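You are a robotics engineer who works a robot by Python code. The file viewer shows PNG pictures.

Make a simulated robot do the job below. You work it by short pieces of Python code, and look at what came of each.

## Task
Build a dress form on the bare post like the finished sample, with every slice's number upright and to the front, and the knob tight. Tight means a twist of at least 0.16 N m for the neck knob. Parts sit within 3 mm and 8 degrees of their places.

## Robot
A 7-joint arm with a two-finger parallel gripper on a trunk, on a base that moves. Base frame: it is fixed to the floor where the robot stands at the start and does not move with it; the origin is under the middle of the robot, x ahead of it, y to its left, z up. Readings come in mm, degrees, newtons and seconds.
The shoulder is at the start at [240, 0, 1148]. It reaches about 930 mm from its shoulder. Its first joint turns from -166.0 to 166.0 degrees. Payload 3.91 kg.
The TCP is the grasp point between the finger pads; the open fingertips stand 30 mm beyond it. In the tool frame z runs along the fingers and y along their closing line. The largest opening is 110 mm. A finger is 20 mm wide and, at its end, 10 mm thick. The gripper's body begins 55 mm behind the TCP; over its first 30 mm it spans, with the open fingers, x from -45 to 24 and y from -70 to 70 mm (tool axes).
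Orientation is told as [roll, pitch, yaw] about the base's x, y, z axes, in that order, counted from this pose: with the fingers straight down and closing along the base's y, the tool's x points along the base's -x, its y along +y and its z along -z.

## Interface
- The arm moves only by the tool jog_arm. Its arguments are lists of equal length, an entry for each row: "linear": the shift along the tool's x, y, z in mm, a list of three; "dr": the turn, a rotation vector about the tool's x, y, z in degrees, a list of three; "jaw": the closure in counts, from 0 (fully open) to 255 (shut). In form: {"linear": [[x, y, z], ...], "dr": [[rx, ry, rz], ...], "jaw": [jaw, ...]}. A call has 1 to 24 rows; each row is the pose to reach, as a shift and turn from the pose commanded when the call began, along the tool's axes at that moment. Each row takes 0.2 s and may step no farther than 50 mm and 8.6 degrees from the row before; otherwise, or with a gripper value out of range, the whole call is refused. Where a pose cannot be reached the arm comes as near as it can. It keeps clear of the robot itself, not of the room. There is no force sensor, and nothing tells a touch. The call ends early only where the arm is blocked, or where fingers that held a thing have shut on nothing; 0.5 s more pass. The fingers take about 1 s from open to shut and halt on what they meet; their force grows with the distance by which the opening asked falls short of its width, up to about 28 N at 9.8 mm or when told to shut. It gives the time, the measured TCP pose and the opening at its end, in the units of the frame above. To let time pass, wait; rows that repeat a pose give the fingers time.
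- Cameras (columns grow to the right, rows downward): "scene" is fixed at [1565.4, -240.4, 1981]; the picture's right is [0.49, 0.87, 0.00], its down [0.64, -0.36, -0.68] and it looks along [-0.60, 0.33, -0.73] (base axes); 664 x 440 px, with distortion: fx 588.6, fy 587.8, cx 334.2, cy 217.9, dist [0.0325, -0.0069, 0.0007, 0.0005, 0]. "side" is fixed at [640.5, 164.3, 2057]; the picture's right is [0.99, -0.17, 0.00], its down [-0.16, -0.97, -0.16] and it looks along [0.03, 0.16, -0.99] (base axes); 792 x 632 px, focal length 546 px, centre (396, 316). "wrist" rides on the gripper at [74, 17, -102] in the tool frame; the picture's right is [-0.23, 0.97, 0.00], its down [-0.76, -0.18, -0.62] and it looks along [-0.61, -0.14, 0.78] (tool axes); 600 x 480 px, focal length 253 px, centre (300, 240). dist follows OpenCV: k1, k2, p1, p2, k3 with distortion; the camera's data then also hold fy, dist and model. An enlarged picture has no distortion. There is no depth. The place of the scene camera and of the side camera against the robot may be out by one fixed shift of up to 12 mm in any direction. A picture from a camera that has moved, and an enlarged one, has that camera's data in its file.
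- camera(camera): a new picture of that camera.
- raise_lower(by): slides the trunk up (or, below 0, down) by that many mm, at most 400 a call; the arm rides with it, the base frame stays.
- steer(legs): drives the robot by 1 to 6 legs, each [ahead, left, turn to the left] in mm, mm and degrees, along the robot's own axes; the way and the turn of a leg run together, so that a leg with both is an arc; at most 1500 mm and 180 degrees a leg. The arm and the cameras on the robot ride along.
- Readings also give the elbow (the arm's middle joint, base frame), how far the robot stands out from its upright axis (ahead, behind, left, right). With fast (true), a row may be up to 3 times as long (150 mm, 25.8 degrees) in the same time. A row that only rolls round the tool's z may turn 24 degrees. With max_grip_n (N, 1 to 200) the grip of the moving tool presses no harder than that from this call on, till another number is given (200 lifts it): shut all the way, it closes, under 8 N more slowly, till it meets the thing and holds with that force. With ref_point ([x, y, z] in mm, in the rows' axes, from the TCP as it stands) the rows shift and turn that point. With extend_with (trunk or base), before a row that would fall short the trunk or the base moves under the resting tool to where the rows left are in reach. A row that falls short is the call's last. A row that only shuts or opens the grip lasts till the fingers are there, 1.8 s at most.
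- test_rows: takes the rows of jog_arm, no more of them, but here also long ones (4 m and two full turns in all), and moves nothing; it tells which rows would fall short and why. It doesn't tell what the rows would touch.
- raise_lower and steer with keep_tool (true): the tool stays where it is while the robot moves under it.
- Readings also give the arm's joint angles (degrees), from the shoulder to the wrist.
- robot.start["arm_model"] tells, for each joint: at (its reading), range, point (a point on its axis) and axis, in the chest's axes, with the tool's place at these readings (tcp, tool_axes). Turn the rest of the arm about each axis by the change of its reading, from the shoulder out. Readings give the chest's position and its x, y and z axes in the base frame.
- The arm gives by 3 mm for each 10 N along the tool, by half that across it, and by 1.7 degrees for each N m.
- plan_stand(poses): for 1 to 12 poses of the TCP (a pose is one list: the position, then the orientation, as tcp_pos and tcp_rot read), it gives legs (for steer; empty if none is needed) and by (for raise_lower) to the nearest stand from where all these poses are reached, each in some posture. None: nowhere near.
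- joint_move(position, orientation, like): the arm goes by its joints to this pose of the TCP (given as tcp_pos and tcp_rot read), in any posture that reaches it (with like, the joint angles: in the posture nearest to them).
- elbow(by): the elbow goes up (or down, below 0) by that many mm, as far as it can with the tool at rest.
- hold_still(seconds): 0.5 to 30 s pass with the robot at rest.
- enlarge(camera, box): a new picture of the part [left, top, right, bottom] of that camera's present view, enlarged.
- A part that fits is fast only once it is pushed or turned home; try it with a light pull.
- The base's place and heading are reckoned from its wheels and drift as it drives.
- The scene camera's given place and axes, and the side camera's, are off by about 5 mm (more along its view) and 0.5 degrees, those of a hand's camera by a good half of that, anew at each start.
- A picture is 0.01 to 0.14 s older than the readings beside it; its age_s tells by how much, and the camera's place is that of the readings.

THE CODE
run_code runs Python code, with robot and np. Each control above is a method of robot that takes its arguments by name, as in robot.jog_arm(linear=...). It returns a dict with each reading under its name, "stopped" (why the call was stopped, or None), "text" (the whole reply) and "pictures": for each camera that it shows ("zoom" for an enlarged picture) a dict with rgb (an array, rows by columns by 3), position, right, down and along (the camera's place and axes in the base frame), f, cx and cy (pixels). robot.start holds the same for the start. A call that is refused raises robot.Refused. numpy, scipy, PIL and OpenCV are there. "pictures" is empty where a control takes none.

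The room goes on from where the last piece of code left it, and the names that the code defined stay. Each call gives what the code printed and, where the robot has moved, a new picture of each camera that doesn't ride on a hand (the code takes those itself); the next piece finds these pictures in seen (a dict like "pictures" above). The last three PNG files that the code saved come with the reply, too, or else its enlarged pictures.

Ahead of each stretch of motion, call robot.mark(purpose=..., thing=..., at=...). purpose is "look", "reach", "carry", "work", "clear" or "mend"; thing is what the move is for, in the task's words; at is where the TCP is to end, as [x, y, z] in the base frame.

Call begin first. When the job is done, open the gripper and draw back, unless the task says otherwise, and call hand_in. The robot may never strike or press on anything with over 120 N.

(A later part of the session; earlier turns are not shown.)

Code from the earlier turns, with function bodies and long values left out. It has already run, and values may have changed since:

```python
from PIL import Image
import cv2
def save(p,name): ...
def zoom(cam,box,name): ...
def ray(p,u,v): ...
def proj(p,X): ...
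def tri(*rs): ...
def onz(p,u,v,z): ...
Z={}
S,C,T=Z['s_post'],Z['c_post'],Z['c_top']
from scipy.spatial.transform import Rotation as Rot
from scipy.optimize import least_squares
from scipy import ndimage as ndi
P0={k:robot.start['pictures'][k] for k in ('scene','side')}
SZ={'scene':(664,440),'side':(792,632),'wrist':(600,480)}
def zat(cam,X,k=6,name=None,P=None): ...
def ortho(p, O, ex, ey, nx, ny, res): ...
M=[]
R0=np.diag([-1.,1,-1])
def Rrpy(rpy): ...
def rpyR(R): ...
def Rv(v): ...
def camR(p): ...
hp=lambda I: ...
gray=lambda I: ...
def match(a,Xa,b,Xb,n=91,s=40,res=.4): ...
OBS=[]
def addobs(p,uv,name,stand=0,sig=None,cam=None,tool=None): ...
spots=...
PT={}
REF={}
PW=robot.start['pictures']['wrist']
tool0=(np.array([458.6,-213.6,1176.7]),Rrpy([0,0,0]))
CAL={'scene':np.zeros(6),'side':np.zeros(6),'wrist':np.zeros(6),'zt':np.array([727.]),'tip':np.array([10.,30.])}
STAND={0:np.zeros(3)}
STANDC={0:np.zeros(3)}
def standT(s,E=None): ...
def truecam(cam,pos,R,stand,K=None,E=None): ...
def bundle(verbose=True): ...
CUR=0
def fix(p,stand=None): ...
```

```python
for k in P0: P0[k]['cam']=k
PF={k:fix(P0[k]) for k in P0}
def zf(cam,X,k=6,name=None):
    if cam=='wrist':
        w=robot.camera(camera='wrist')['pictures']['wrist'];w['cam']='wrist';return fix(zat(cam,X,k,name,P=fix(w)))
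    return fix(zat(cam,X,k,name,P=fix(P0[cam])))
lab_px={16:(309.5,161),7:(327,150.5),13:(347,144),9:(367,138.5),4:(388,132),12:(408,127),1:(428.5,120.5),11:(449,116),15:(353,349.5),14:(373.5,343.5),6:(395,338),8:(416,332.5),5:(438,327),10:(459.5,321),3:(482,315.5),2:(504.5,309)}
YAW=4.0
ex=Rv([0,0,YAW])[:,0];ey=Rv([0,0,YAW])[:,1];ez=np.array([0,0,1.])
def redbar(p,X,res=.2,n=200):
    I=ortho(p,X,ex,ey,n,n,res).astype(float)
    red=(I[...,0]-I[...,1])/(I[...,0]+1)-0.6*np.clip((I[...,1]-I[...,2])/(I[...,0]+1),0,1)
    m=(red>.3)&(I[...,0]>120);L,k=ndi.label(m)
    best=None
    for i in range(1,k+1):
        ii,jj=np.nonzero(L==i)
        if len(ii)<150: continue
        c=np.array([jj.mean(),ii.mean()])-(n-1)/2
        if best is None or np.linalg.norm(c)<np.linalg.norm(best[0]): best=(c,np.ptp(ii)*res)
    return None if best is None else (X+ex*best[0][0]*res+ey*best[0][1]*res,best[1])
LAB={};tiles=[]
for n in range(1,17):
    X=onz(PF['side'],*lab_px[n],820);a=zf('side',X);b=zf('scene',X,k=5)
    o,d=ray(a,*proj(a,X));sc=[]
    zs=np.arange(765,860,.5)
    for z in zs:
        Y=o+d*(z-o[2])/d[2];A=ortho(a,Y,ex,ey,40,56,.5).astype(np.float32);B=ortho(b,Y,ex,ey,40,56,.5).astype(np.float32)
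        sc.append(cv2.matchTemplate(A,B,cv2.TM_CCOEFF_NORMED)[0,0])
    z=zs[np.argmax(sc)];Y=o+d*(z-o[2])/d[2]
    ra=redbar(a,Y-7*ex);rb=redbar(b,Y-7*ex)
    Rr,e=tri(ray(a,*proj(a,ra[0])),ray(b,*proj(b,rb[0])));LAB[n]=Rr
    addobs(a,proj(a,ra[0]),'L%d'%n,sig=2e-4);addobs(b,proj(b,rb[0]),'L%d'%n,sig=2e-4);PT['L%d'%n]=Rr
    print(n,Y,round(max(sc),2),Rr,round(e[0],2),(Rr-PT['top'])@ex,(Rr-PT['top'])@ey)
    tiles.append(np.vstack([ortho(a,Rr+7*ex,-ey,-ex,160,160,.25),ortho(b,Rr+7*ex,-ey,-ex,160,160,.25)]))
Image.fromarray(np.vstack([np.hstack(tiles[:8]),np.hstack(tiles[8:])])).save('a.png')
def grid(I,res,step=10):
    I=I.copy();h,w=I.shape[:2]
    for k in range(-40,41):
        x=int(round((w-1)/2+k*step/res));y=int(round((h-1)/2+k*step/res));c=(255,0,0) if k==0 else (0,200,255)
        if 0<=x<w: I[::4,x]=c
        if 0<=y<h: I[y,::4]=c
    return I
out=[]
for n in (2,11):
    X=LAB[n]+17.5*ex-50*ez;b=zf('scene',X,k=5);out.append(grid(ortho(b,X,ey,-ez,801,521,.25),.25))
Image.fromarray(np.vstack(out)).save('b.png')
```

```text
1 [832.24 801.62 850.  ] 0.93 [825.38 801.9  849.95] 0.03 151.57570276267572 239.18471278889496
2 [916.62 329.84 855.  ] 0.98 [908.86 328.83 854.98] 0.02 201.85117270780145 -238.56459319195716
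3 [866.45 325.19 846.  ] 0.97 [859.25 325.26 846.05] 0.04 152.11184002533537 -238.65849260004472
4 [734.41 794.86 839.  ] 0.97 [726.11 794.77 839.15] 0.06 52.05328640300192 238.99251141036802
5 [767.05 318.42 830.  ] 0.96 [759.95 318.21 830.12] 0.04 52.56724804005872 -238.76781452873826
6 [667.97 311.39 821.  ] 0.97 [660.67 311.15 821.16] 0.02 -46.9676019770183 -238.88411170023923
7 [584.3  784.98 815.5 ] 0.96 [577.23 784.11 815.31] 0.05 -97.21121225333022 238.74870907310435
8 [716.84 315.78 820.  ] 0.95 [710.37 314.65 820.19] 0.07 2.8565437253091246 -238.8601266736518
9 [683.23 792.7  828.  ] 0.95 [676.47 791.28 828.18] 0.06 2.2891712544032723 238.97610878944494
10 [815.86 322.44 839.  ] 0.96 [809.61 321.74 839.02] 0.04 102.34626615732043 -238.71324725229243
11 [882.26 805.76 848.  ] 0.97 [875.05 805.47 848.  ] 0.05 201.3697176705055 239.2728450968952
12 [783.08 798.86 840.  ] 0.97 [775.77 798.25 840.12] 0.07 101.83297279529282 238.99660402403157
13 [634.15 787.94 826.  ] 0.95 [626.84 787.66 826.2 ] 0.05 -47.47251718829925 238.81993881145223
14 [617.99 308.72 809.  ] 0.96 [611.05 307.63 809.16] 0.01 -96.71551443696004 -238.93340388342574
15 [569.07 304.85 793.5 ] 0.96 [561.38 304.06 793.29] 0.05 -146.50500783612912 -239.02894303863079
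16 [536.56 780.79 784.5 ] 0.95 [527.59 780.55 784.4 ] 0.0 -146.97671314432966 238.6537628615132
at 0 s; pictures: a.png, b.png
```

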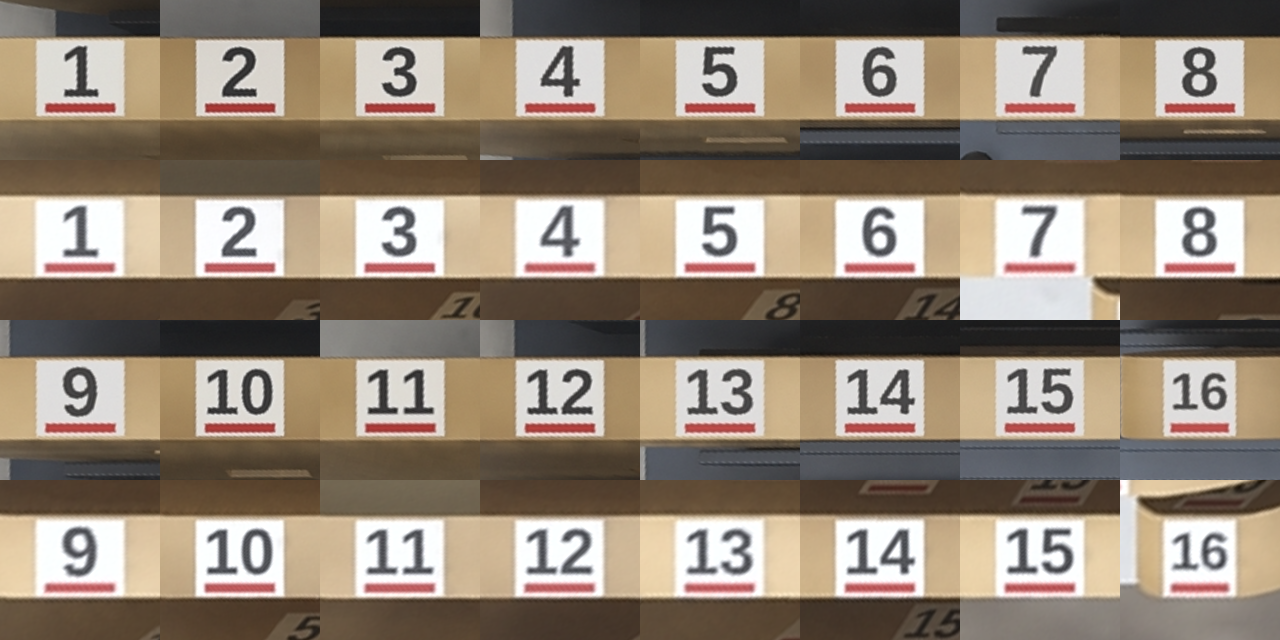

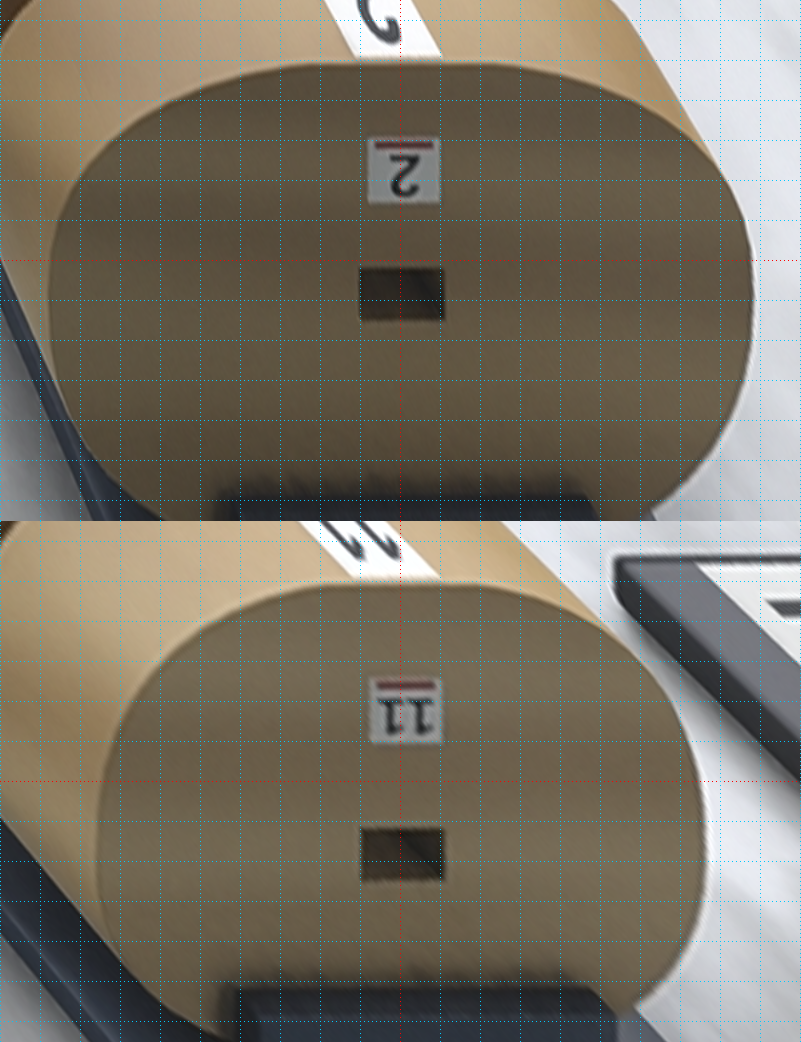

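```python
Xs=onz(PF['side'],425,60,737)
a=zf('side',Xs);b=zf('scene',Xs+[0,0,40]);Z['s_samp']=a;Z['c_samp']=b
save(a,'a.png');
I=np.clip((b['rgb']/255.)**.6*255,0,255).astype(np.uint8)
Image.fromarray(cv2.resize(I,None,fx=2,fy=2,interpolation=cv2.INTER_CUBIC)).save('b.png')
```

```text
at 0 s; pictures: a.png, b.png
```

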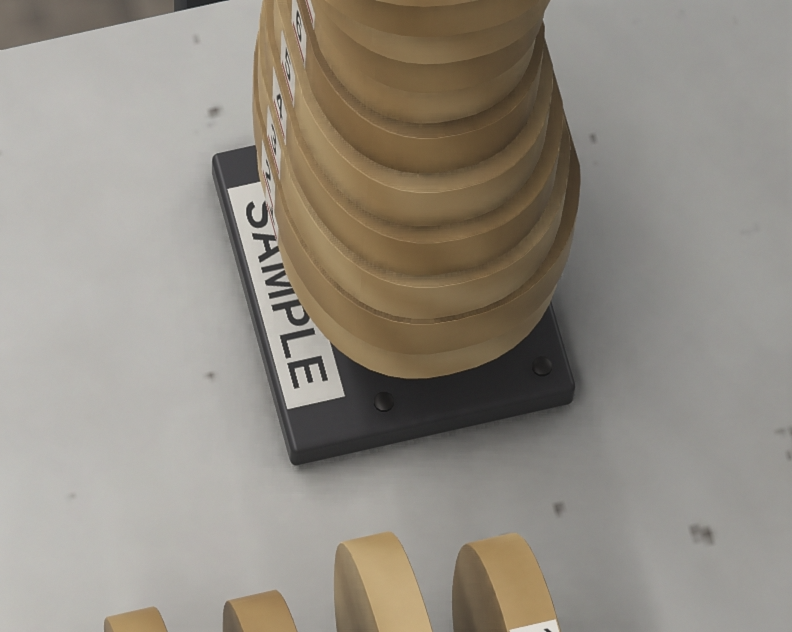

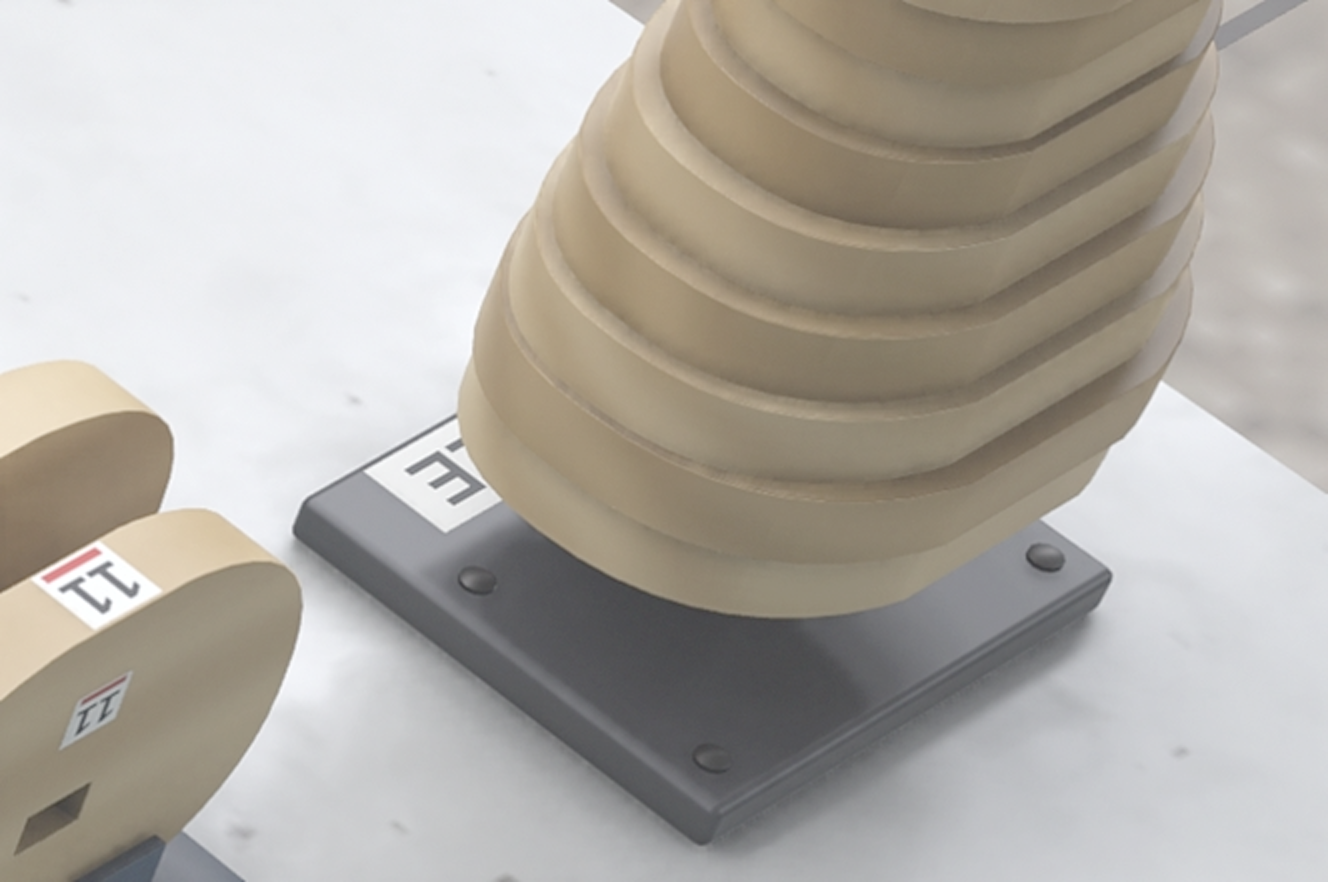

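```python
a,b=Z['s_samp'],Z['c_samp']
s0=tri(ray(a,383.5,401.5),ray(b,477/2,579/2));s1=tri(ray(a,542,365.5),ray(b,711/2,758/2));print(s0,s1)
s2=onz(b,1045/2,556/2,737.3);print(s2)
SA=(s0[0]+s1[0])/2+(PT['top']-(PT['scr0']+PT['scr1'])/2);print('sample axis',SA,(SA-PT['top'])@ex,(SA-PT['top'])@ey)
def circ(I,p,c,r,col,k=1):
    t=np.linspace(0,2*np.pi,60);X=np.array(c)+np.stack([r*np.cos(t),r*np.sin(t),0*t],1)
    for u,v in proj(p,X)*k: cv2.circle(I,(int(u),int(v)),1,col,-1)
I=cv2.resize(np.clip((b['rgb']/255.)**.6*255,0,255).astype(np.uint8),None,fx=2,fy=2,interpolation=cv2.INTER_CUBIC)
circ(I,b,[*SA[:2],736.3],28,(255,0,0),2);circ(I,b,[*SA[:2],736.3],21,(0,255,0),2)
Image.fromarray(I).save('a.png')
c=zf('scene',SA-[0,0,30]);Z['c_stop']=c
I=cv2.resize(c['rgb'],None,fx=2,fy=2,interpolation=cv2.INTER_CUBIC)
for z in range(1100,1175,10):
    u,v=proj(c,[*SA[:2],z])*2;cv2.circle(I,(int(u),int(v)),2,(255,0,0),-1);cv2.putText(I,str(z),(int(u)+5,int(v)),0,.4,(0,255,255))
Image.fromarray(I).save('b.png')
# label of sample slice 2 lies 58 mm before the axis
o,d=ray(a,268,178);t=((SA-58.3*ex-o)@ex)/(d@ex);print('by x',o+t*d);t=((SA-o)@ey)/(d@ey);print('by y',o+t*d)
for n,uv in [(2,(268,178)),(3,(273,143)),(4,(280,104)),(5,(288,61)),(6,(299,25))]:
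    o,d=ray(a,*uv);t=((SA-o)@ey)/(d@ey);X=o+t*d;print(n,X,(X-SA)@ex)
```

```text
(array([859.09, 991.76, 737.29]), [0.001703182799160069, 0.0017031827990663037]) (array([930.65, 996.93, 736.94]), [0.28764048085143656, 0.287640480851748])
[ 921.73 1119.92  737.3 ]
sample axis [ 874.78 1054.8  1139.85] 218.49530329656307 488.01431706898404
by x [ 816.66 1050.14  815.8 ]
by y [ 816.78 1050.74  814.97]
2 [ 816.78 1050.74  814.97] -58.14058610924502
3 [ 818.54 1050.86  836.  ] -56.3774616250359
4 [ 821.03 1051.04  858.49] -53.87731547495731
5 [ 823.81 1051.23  882.41] -51.098954097821036
6 [ 827.79 1051.51  901.27] -47.10277462335235
at 0 s; pictures: a.png, b.png
```

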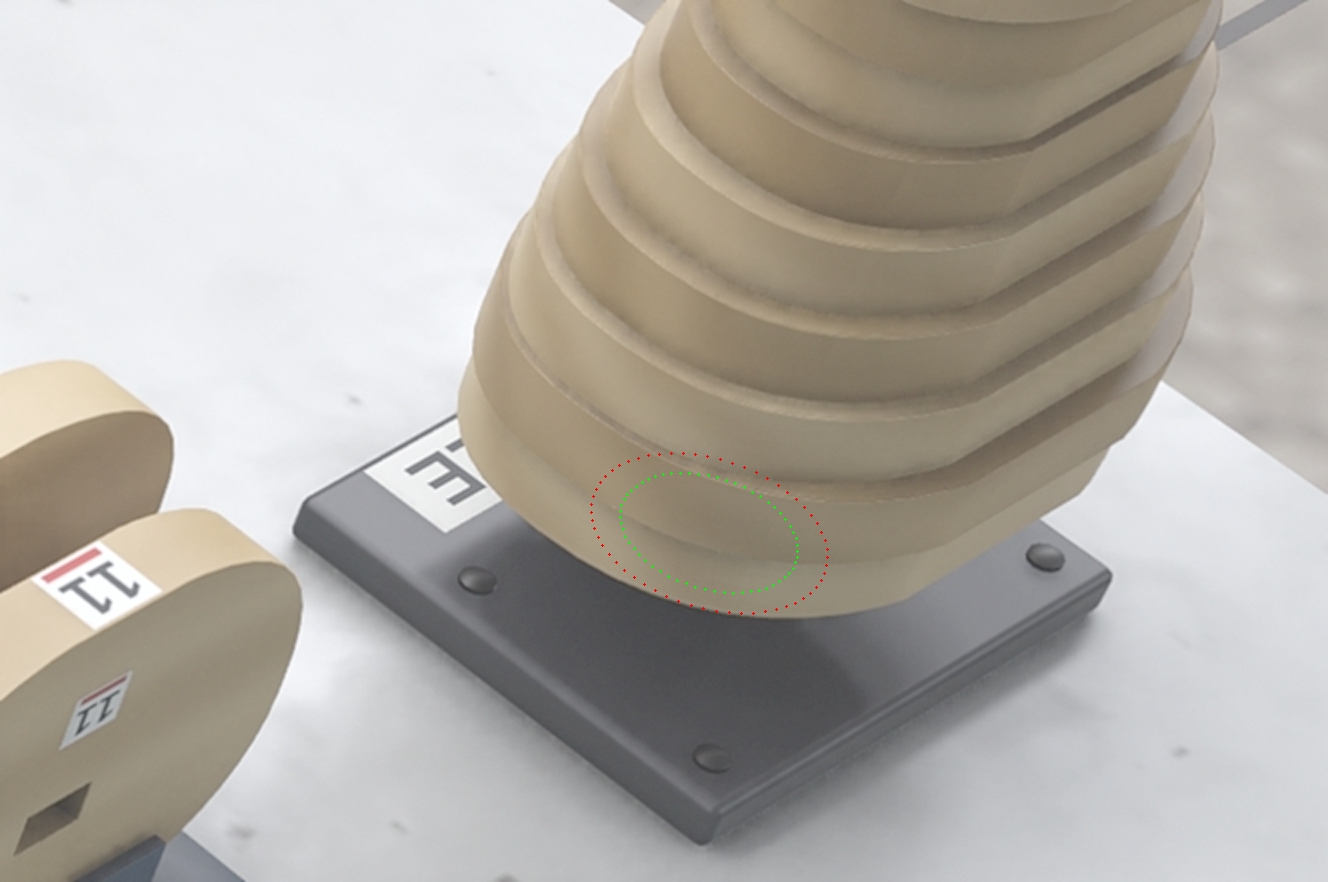

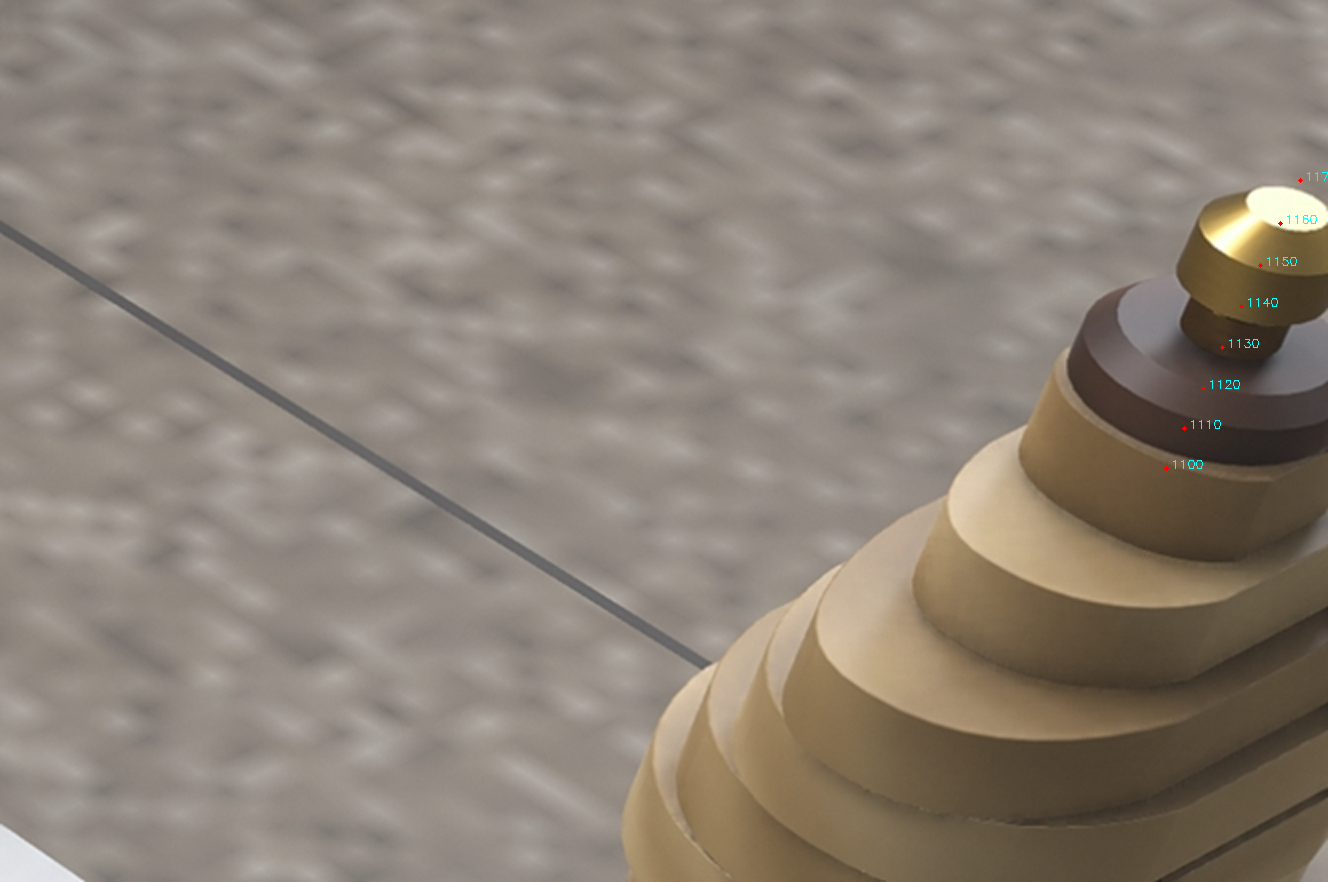

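```python
AM=robot.start['arm_model'];Q0=np.array(AM['at']);QR=np.array(AM['range']);AP=np.array(AM['point']);AA=np.array(AM['axis']);AA/=np.linalg.norm(AA,axis=1)[:,None]
def rod(a,t):
    K=np.array([[0,-a[2],a[1]],[a[2],0,-a[0]],[-a[1],a[0],0]]);return np.eye(3)+np.sin(t)*K+(1-np.cos(t))*K@K
def fk(q):
    R=np.eye(3);t=np.zeros(3);P=[];A=[]
    for i in range(7):
        P.append(R@AP[i]+t);A.append(R@AA[i])
        Ri=rod(AA[i],np.radians(q[i]-Q0[i]));t=t+R@(AP[i]-Ri@AP[i]);R=R@Ri
    return R@np.array(AM['tcp'])+t,R@np.array(AM['tool_axes']).T,np.array(P),np.array(A)
for j4 in (2,11,20,30,40,130,135,140,147):
    q=Q0.copy();q[3]=j4;P=fk(q)[2];print(j4,np.linalg.norm(P[5]-P[1]))
print(fk(np.zeros(7)))
def rows(poses,p0,Rc):
    return dict(linear=[(Rc.T@(np.array(p)-p0)).tolist() for p,R,*_ in poses],dr=[Rot.from_matrix(Rc.T@R).as_rotvec(degrees=True).tolist() for p,R,*_ in poses],jaw=[int(round(x[2])) if len(x)>2 else 0 for x in poses])
def Rtool(z,x):
    z=np.array(z,float);z/=np.linalg.norm(z);x=np.array(x,float);x=x-z*(x@z);x/=np.linalg.norm(x);return np.stack([x,np.cross(z,x),z],1)
def Rtilt(az,th): # fingers toward azimuth az, th from vertical, camera on top
    h=Rv([0,0,az])[:,0];t=np.radians(th);return Rtool(h*np.sin(t)-ez*np.cos(t),h*np.cos(t)+ez*np.sin(t))
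off=np.array([5,290,0.])
for s in (1,-1):
    Rp=Rtool(-ez,s*ey);Rq=Rtool(ex,s*ey)
    ps=[(np.array([916,329,900])-off,Rp),(np.array([916,329,850])-off,Rp),(np.array([890,329,1000])-off,Rp),(np.array([640,549,1170])-off,Rq),(np.array([640,549,820])-off,Rq),(np.array([590,545,820])-off,Rq)]
    r=robot.test_rows(**rows(ps,*tool0));print(s,r)
```

```text
2 721.1278805543786
11 723.453443663994
20 721.3186757584542
30 713.7323946275236
40 700.7141790585874
130 368.22802690388335
135 340.7143906902517
140 312.5521853811103
147 272.13779025300386
(array([  99.93,   -0.02, -925.01]), array([[-1.,  0.,  0.],
       [ 0.,  1., -0.],
       [-0., -0., -1.]]), array([[ 100.  ,    0.  ,  100.  ],
       [ 100.  ,    0.  ,    0.  ],
       [ 100.  ,   -0.03, -107.99],
       [ 135.28,    0.04, -359.97],
       [  99.94,   -0.02, -475.19],
       [  99.93,   -0.  , -720.01],
       [  99.93,   -0.01, -790.01]]), array([[ 0.,  0., -1.],
       [-0., -1.,  0.],
       [ 0., -0., -1.],
       [-0., -1., -0.],
       [ 0., -0., -1.],
       [-0., -1., -0.],
       [ 0., -0., -1.]]))
1 {'stopped': None, 'text': 'would fall short: row 4 (row 4: joint 6, 7 at its end (1 is at the shoulder); short by 12.0 mm and 3.0 degrees; another posture of the arm reaches the last pose; with extend_with the robot looks for a place from which the rows are in reach)', 'would fall short': 'row 4 (row 4: joint 6, 7 at its end (1 is at the shoulder); short by 12.0 mm and 3.0 degrees; another posture of the arm reaches the last pose; with extend_with the robot looks for a place from which the rows are in reach)', 'pictures': {}}
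-1 {'stopped': None, 'text': 'would fall short: row 5, 6 (row 5: joint 3, 6 at its end (1 is at the shoulder); short by 122.0 mm and 0.0 degrees; the last pose is in reach with the trunk moved by -50.0 mm; with extend_with the robot looks for a place from which the rows are in reach)', 'would fall short': 'row 5, 6 (row 5: joint 3, 6 at its end (1 is at the shoulder); short by 122.0 mm and 0.0 degrees; the last pose is in reach with the trunk moved by -50.0 mm; with extend_with the robot looks for a place from which the rows are in reach)', 'pictures': {}}
at 0 s; pictures: scene, side
```

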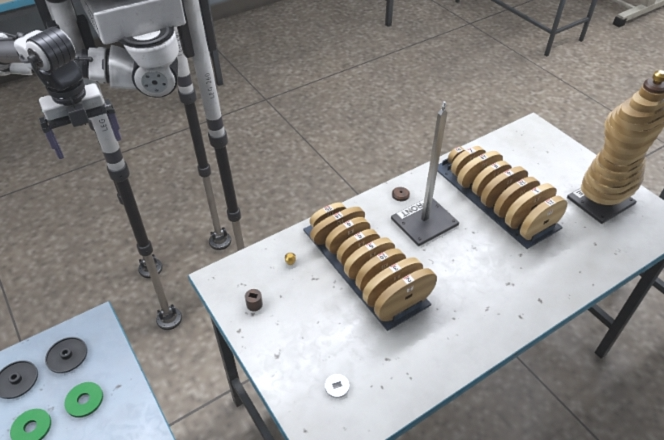

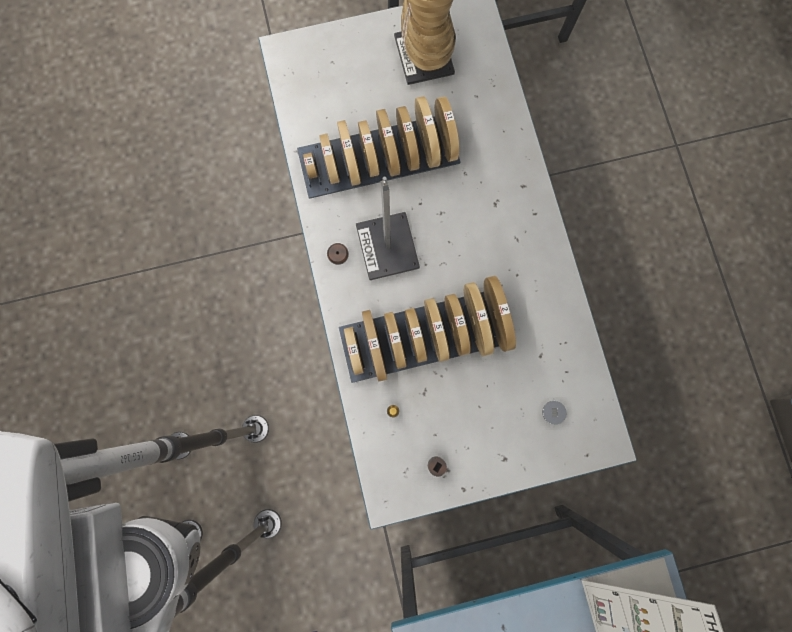

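```python
import time
from scipy.spatial.transform import Slerp
def dense(ps,step=40,astep=8):
    out=[]
    for (p,R),(q,S_) in zip(ps[:-1],ps[1:]):
        v=Rot.from_matrix(R.T@S_).as_rotvec(degrees=True);n=int(max(1,np.ceil(np.linalg.norm(np.array(q)-p)/step),np.ceil(np.linalg.norm(v)/astep)))
        out+=[(np.array(p)+(np.array(q)-p)*k/n,R@Rv(v*k/n)) for k in range(1,n+1)]
    return out
def ik(q,p,R):
    q=np.array(q,float)
    for it in range(40):
        t,Rt,P,A=fk(q);e=np.r_[(p-t)/1000,Rot.from_matrix(R@Rt.T).as_rotvec()*.3]
        if np.linalg.norm(e)<1e-4: break
        J=np.vstack([np.cross(A,t-P).T/1000,A.T*.3]);w=np.ones(7)
        for _ in range(3):
            Jw=J*w;dq=np.degrees(w*(Jw.T@np.linalg.solve(Jw@Jw.T+1e-4*np.eye(6),e)))
            bad=((q+dq<QR[:,0])|(q+dq>QR[:,1]))&(w>0)
            if not bad.any(): break
            w[bad]=0
        q=np.clip(q+dq*min(1,10/max(abs(dq).max(),1e-9)),QR[:,0],QR[:,1])
    return q,np.linalg.norm(e)*1000
def sim(q,ps,chest,show=True):
    out=[]
    for a,b in zip(ps[:-1],ps[1:]):
        em=0
        for p,R in dense([a,b],20,4): q,e=ik(q,p-chest,R);em=max(em,e)
        P=fk(q)[2];out.append(q)
        if show: print('   ',q.round(0),'err %.1f'%em,'elbow',(P[3]+chest).round(0))
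    return out
def emu(ps,sh,show=True):
    off=np.array(sh,float)-[240,0,1148.5]
    r=robot.test_rows(**rows([(np.array(p)-off,R) for p,R in ps],*tool0));print(sh,r['text'][:200])
    if show: sim(Q0,[(tool0[0]+off,tool0[1])]+[(np.array(p,float),R) for p,R in ps],np.array(sh)-[100,0,0])
def at(X,R,loc): return (np.array(X,float)-R@np.array(loc,float),R)
g=[-5,0,20]
for sh in ([215,330,1060],):
  for a1,a2 in ((-20,-10),(0,0),(10,10)):
    Ra,Rb,Rc,Rd=Rtilt(a1,58),Rtilt(a1+46.8,58),Rtilt(a2,58),Rtilt(a2+15,58)
    ps=[(np.array([520,80,1000]),Rv([0,0,90])@R0),at([714,10,800],Ra,g),at([714,10,745],Ra,g),at([700,100,950],Ra,g),at([691,553,1180],Rb,g),at([691,553,760],Rb,g),at([630,490,800],Rb,g),at([680,400,920],Rb,g),at([980,83,850],Rc,g),at([1013,83,728],Rc,g),at([950,100,900],Rc,g),at([691,553,1160],Rd,g),at([691,553,782],Rd,g)]
    t=time.time();emu(ps,sh);print(time.time()-t)
```

```text
[215, 330, 1060] would fall short: row 5, 6, 7, 8, 9, 12, 13 (row 5: joint 2, 7 at its end (1 is at the shoulder); short by 60.0 mm and 38.0 degrees; another posture of the arm reaches the last pose; with extend_with 
    [  95.   86.  -64.  120.  100. -115.  -64.] err 0.1 elbow [ 214.  -31. 1047.]
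    [ 101.   71. -101.  118.   23.  -48. -123.] err 0.0 elbow [186.  -9. 938.]
    [ 101.   66. -105.  114.   17.  -45. -123.] err 0.0 elbow [184.   5. 904.]
    [  94.   81.  -84.  133.   38.  -70. -117.] err 0.0 elbow [ 224.  -28. 1008.]
    [  42.  108.  -58.  121.   72.  -76. -119.] err 0.0 elbow [ 486.  127. 1188.]
    [  44.   74. -113.  128.    5.  -62.  -99.] err 0.0 elbow [483. 114. 947.]
    [  58.   80. -116.  144.    5.  -64.  -99.] err 0.0 elbow [429.  49. 981.]
    [  73.  102.  -97.  143.   34.  -42. -106.] err 0.0 elbow [ 352.    2. 1129.]
    [  54.   95. -111.   72.   48.  -27. -115.] err 0.0 elbow [ 453.   58. 1078.]
    [  44.   81. -113.   50.   41.  -17. -116.] err 0.0 elbow [494. 110. 990.]
    [  59.  100. -107.   83.   48.  -32. -113.] err 0.0 elbow [ 426.   41. 1113.]
    [ 38. 124. -69. 120.  71. -83. -92.] err 0.0 elbow [ 465.  177. 1271.]
    [  21.   97. -121.  127.   20.  -84.  -59.] err 0.0 elbow [ 561.  229. 1087.]
2.659240961074829
[215, 330, 1060] would fall short: row 5, 6, 7, 8, 12, 13 (row 5: joint 2, 7 at its end (1 is at the shoulder); short by 27.0 mm and 18.0 degrees; another posture of the arm reaches the last pose; with extend_with the
    [  95.   86.  -64.  120.  100. -115.  -64.] err 0.1 elbow [ 214.  -31. 1047.]
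    [ 105.   68.  -96.  111.   57.  -35. -168.] err 0.0 elbow [164.  -0. 921.]
    [ 105.   64. -100.  107.   54.  -31. -171.] err 0.0 elbow [165.  12. 895.]
    [ 100.   75.  -80.  129.   57.  -55. -149.] err 0.0 elbow [186. -19. 971.]
    [  47.  103.  -58.  118.   87.  -61. -145.] err 0.0 elbow [ 471.   96. 1162.]
    [  56.   65. -108.  124.   25.  -40. -138.] err 0.0 elbow [424.  82. 899.]
    [  71.   72. -111.  139.   29.  -40. -139.] err 0.0 elbow [358.  21. 939.]
    [  77.  105. -100.  135.   67.  -17. -149.] err 0.1 elbow [ 328.   -2. 1148.]
    [  56.   91. -106.   69.   69.  -20. -147.] err 0.0 elbow [ 442.   48. 1059.]
    [  45.   79. -110.   46.   86.  -11. -169.] err 0.1 elbow [488. 106. 981.]
    [  62.   97. -104.   81.   63.  -25. -138.] err 0.1 elbow [ 414.   30. 1095.]
    [  44.  123.  -67.  122.   73.  -72. -100.] err 0.0 elbow [ 449.  148. 1267.]
    [  29.   94. -120.  129.   13.  -75.  -69.] err 0.0 elbow [ 546.  184. 1069.]
2.1927411556243896
[215, 330, 1060] would fall short: row 5, 6, 12, 13 (row 5: joint 6, 7 at its end (1 is at the shoulder); short by 308.0 mm and 32.0 degrees; another posture of the arm reaches the last pose; with extend_with the robo
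    [  95.   86.  -64.  120.  100. -115.  -64.] err 0.1 elbow [ 214.  -31. 1047.]
    [  87.  110. -131.  106.   84.   11. -163.] err 0.1 elbow [ 257.  -14. 1162.]
    [  89.  100. -129.  102.   83.    8. -171.] err 0.0 elbow [ 249.  -28. 1098.]
    [ 103.  102.  -94.  124.   76.  -23. -155.] err 0.1 elbow [ 169.  -21. 1134.]
    [  57.  118.  -67.  114.  114.  -40. -167.] err 0.0 elbow [ 411.   86. 1241.]
    [  52.   79. -113.  121.   33.  -24. -138.] err 0.1 elbow [455.  72. 977.]
    [  66.   87. -114.  135.   35.  -22. -139.] err 0.0 elbow [ 388.   14. 1025.]
    [  71.  123. -111.  129.   34.    9. -113.] err 0.0 elbow [ 347.   47. 1243.]
    [  45.  108. -142.   63.   43.   12.  -94.] err 0.0 elbow [ 479.   97. 1143.]
    [  36.   88. -145.   37.   41.   18.  -94.] err 0.1 elbow [ 519.  138. 1018.]
    [  50.  116. -137.   76.   45.    8.  -95.] err 0.0 elbow [ 447.   88. 1196.]
    [  51.  124.  -67.  123.   77.  -59. -109.] err 0.1 elbow [ 424.  125. 1273.]
    [  36.   91. -118.  129.    8.  -63.  -80.] err 0.0 elbow [ 523.  141. 1048.]
1.3811192512512207
at 0 s; pictures: scene, side
```

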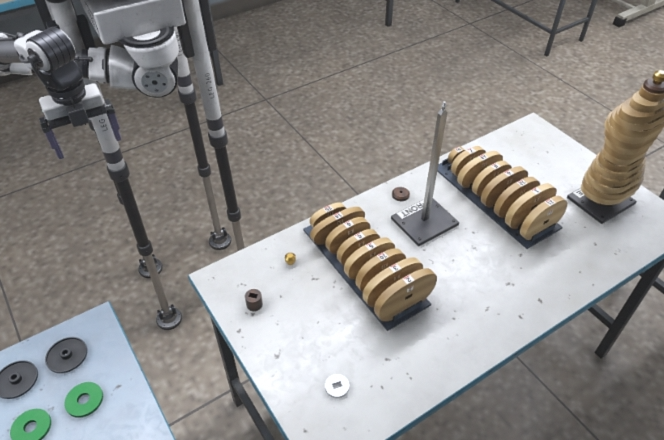

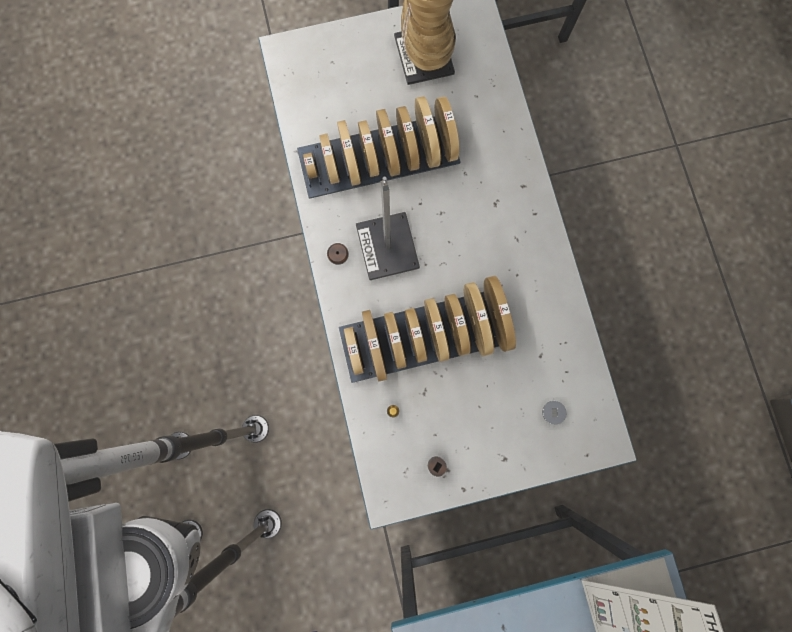

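```python
def short(ps,sh):
    off=np.array(sh,float)-[240,0,1148.5]
    r=robot.test_rows(**rows([(np.array(p)-off,R) for p,R in ps],*tool0));return r['text'].replace('(1 is at the shoulder)','').split('; another')[0].split('; with ext')[0][:150]
t=time.time()
for sh in ([215,330,1148],[215,330,1090],[200,250,1120]):
  for a1,a2 in ((-45,-30),(-30,-18),(-15,-5)):
    Ra,Rb,Rc,Rd=Rtilt(a1,60),Rtilt(a1+46.8,60),Rtilt(a2,60),Rtilt(a2+15,60)
    ps=[(np.array([520,80,1000]),Rv([0,0,70])@R0),at([714,10,800],Ra,g),at([714,10,745],Ra,g),at([700,100,950],Ra,g),at([691,553,1175],Rb,g),at([691,553,760],Rb,g),at(np.array([691,553,760])-70*Rb[:,2],Rb,g),at([680,400,920],Rb,g),at([980,83,850],Rc,g),at([1013,83,728],Rc,g),at([950,100,900],Rc,g),at([691,553,1155],Rd,g),at([691,553,782],Rd,g)]
    print(sh,a1,a2,short(ps,sh))
print(time.time()-t)
Image.new('RGB',(8,8)).save('a.png')
```

```text
[215, 330, 1148] -45 -30 would fall short: row 5, 6, 7, 8, 9 (row 5: joint 2, 7 at its end ; short by 107.0 mm and 68.0 degrees
[215, 330, 1148] -30 -18 would fall short: row 5, 6, 7, 8, 9 (row 5: joint 2, 7 at its end ; short by 81.0 mm and 52.0 degrees
[215, 330, 1148] -15 -5 would fall short: row 5, 6, 7, 8, 9 (row 5: joint 2, 7 at its end ; short by 55.0 mm and 35.0 degrees
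[215, 330, 1090] -45 -30 would fall short: row 5, 6, 7, 8, 9 (row 5: joint 7 at its end ; short by 103.0 mm and 66.0 degrees
[215, 330, 1090] -30 -18 would fall short: row 5, 6, 7, 8, 9 (row 5: the arm would meet the robot's body; short by 79.0 mm and 50.0 degrees
[215, 330, 1090] -15 -5 would fall short: row 5, 6, 7, 8, 9, 12, 13 (row 5: joint 2, 7 at its end ; short by 53.0 mm and 34.0 degrees
[200, 250, 1120] -45 -30 would fall short: row 5, 6, 7, 8, 9 (row 5: joint 2, 7 at its end ; short by 114.0 mm and 74.0 degrees
[200, 250, 1120] -30 -18 would fall short: row 5, 6, 7, 8, 9 (row 5: joint 2, 7 at its end ; short by 89.0 mm and 58.0 degrees
[200, 250, 1120] -15 -5 would fall short: row 5, 6, 7, 8, 9 (row 5: joint 2, 7 at its end ; short by 63.0 mm and 40.0 degrees
22.15767240524292
at 0 s; pictures: scene, side, a.png
```

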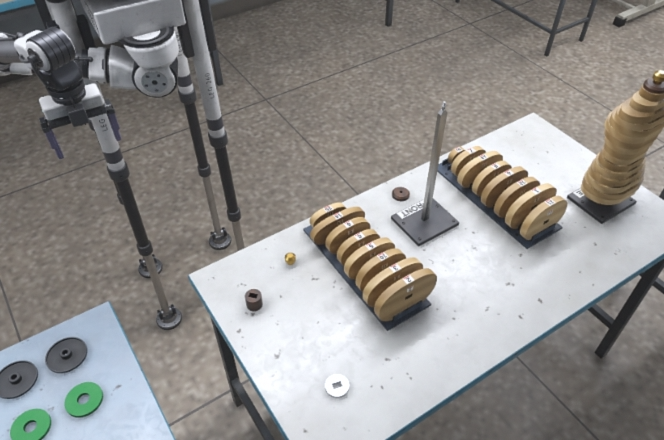

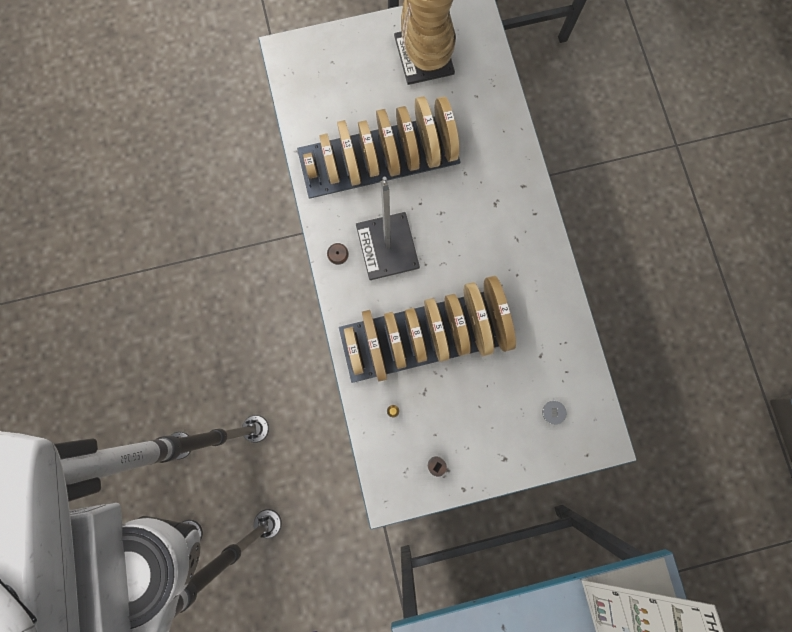

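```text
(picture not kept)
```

```python
def rows(poses,p0,Rc):
    drs=[];prev=np.zeros(3)
    for p,R,*_ in poses:
        v=Rot.from_matrix(Rc.T@R).as_rotvec(degrees=True);n=np.linalg.norm(v)
        if n>1:
            v2=v*(n-360)/n
            if np.linalg.norm(v2-prev)<np.linalg.norm(v-prev): v=v2
        drs.append(v.tolist());prev=v
    return dict(linear=[(Rc.T@(np.array(p)-p0)).tolist() for p,R,*_ in poses],dr=drs,jaw=[int(round(x[2])) if len(x)>2 else 0 for x in poses])
for sh in ([215,330,1148],[215,330,1090],[215,330,1040]):
  for a1,a2 in ((-30,-18),(-15,-5)):
    Ra,Rb,Rc,Rd=Rtilt(a1,60),Rtilt(a1+46.8,60),Rtilt(a2,60),Rtilt(a2+15,60)
    ps=[(np.array([520,80,1000]),Rv([0,0,70])@R0),at([714,10,800],Ra,g),at([714,10,745],Ra,g),at([700,100,950],Ra,g),at([691,553,1175],Rb,g),at([691,553,760],Rb,g),at(np.array([691,553,760])-70*Rb[:,2],Rb,g),at([680,400,920],Rb,g),at([980,83,850],Rc,g),at([1013,83,728],Rc,g),at([950,100,900],Rc,g),at([691,553,1155],Rd,g),at([691,553,782],Rd,g)]
    print(sh,a1,a2,short(ps,sh))
Rp=Rtool(-ez,-ey);Rq=Rtool(ex,-ey)
for n,shs in ((2,([215,345,1090],[215,345,1040],[225,320,1060],[165,345,1060])),(1,([170,680,1148],[170,680,1090],[170,700,1040]))):
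  for sh in shs:
    c=LAB[n]+7*ex-10*ez
    ps=[(c+50*ez,Rp),(c,Rp),(c+30*ez,Rp),(c+140*ez-10*ex,Rv(-15*ey)@Rp),(np.array([642,549,1165]),Rq),(np.array([642,549,786+21*n]),Rq),(np.array([590,545,786+21*n]),Rq)]
    print(n,sh,short(ps,sh))
Image.new('RGB',(8,8)).save('a.png')
```

```text
[215, 330, 1148] -30 -18 every row is in reach
[215, 330, 1148] -15 -5 every row is in reach
[215, 330, 1090] -30 -18 every row is in reach
[215, 330, 1090] -15 -5 every row is in reach
[215, 330, 1040] -30 -18 every row is in reach
[215, 330, 1040] -15 -5 every row is in reach
2 [215, 345, 1090] every row is in reach
2 [215, 345, 1040] every row is in reach
2 [225, 320, 1060] every row is in reach
2 [165, 345, 1060] would fall short: row 1, 2, 3, 4 (row 1: the arm is stretched; short by 34.0 mm and 5.0 degrees
1 [170, 680, 1148] would fall short: row 6 (row 6: the arm would meet the robot's body; short by 100.0 mm and 0.0 degrees; the last pose is in reach with the trunk moved
1 [170, 680, 1090] would fall short: row 6 (row 6: the arm would meet the robot's body; short by 56.0 mm and 0.0 degrees; the last pose is in reach with the trunk moved 
1 [170, 700, 1040] would fall short: row 6 (row 6: the arm would meet the robot's body; short by 22.0 mm and 0.0 degrees
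at 0 s; pictures: scene, side, a.png
```

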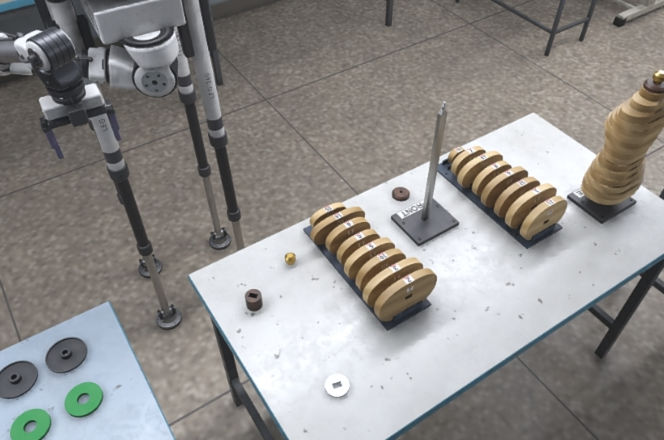

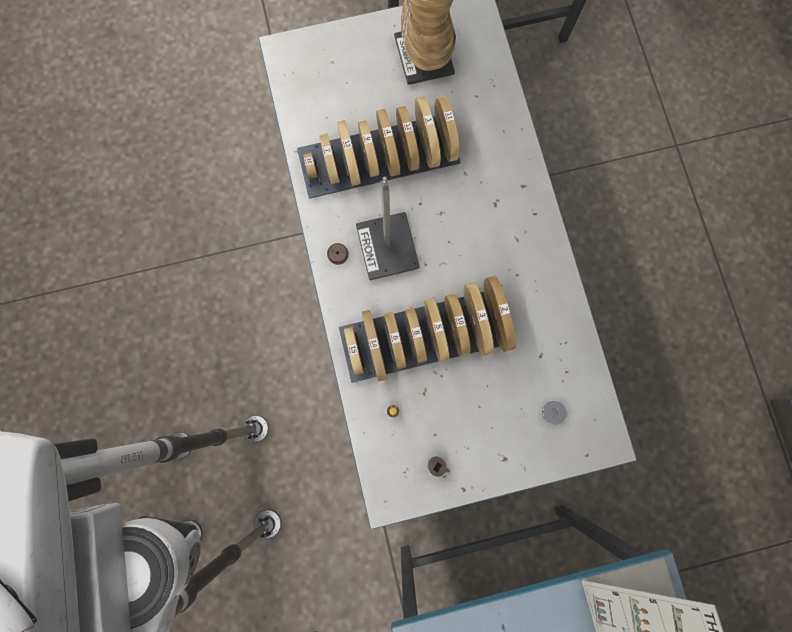

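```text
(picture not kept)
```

```python
print('far table leg',onz(PF['scene'],220,83,0),'edge',onz(PF['scene'],0,25,722),onz(PF['scene'],60,8,722), 'side table corner',onz(PF['scene'],108,302,722))
def rect(ns):
    P=np.array([PT[n] for n in ns]);c=P.mean(0);L=(P[0]-P[3]+P[1]-P[2])/2;W=(P[1]-P[0]+P[2]-P[3])/2
    return c,np.degrees(np.arctan2(L[1],L[0])),np.degrees(np.arctan2(W[1],W[0]))+90,np.linalg.norm(L),np.linalg.norm(W)
print(rect(['sp0','sp1','sp2','sp3']));print(rect(['d0','d1','d2','d3']))
t=[];t2=[]
for X in (rect(['sp0','sp1','sp2','sp3'])[0],rect(['d0','d1','d2','d3'])[0],PT['cap'],PT['knob']):
    t.append(grid(ortho(zf('side',X),X,[1,0,0],[0,-1,0],321,321,.2),.2))
    t2.append(grid(ortho(zf('scene',X),X,[1,0,0],[0,-1,0],321,321,.2),.2))
Image.fromarray(np.vstack([np.hstack(t),np.hstack(t2)])).save('a.png')
X=PT['top']-20*ez;b=zf('scene',X);h=np.cross(ez,b['position']-X);h/=np.linalg.norm(h)
Image.fromarray(np.hstack([grid(ortho(b,X,h,-ez,401,601,.1),.1,5),grid(ortho(b,X+6*ex,ey,-ez,401,601,.1),.1,5)])).save('b.png')
# finger profile in the plane of its camera-side face
w=fix(Z['w_f1']);pw=dict(robot.enlarge(camera='wrist',box=[360,160,560,320])['pictures']['zoom'],cam='wrist');w=fix(pw)
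tp,tR=tool0
Image.fromarray(grid(np.clip(ortho(w,tp+tR@[10,55,0],tR[:,1],tR[:,2],501,901,.125)*1.6,0,255).astype(np.uint8),.125,5)).save('c.png')
```

```text
far table leg [-1305.13   609.45     0.  ] edge [-1098.48  -344.93   722.  ] [-1126.15   -95.12   722.  ] side table corner [ 524.16 -313.95  722.  ]
(array([714.56,  10.27, 761.84]), np.float64(47.41021220770266), np.float64(47.96006137923986), np.float64(21.65190353671119), np.float64(13.40061344499209))
(array([1012.97,   82.65,  730.27]), np.float64(79.09872526276207), np.float64(79.71383836154882), np.float64(21.407838647336426), np.float64(13.76704619231778))
at 0 s; pictures: a.png, b.png, c.png
```

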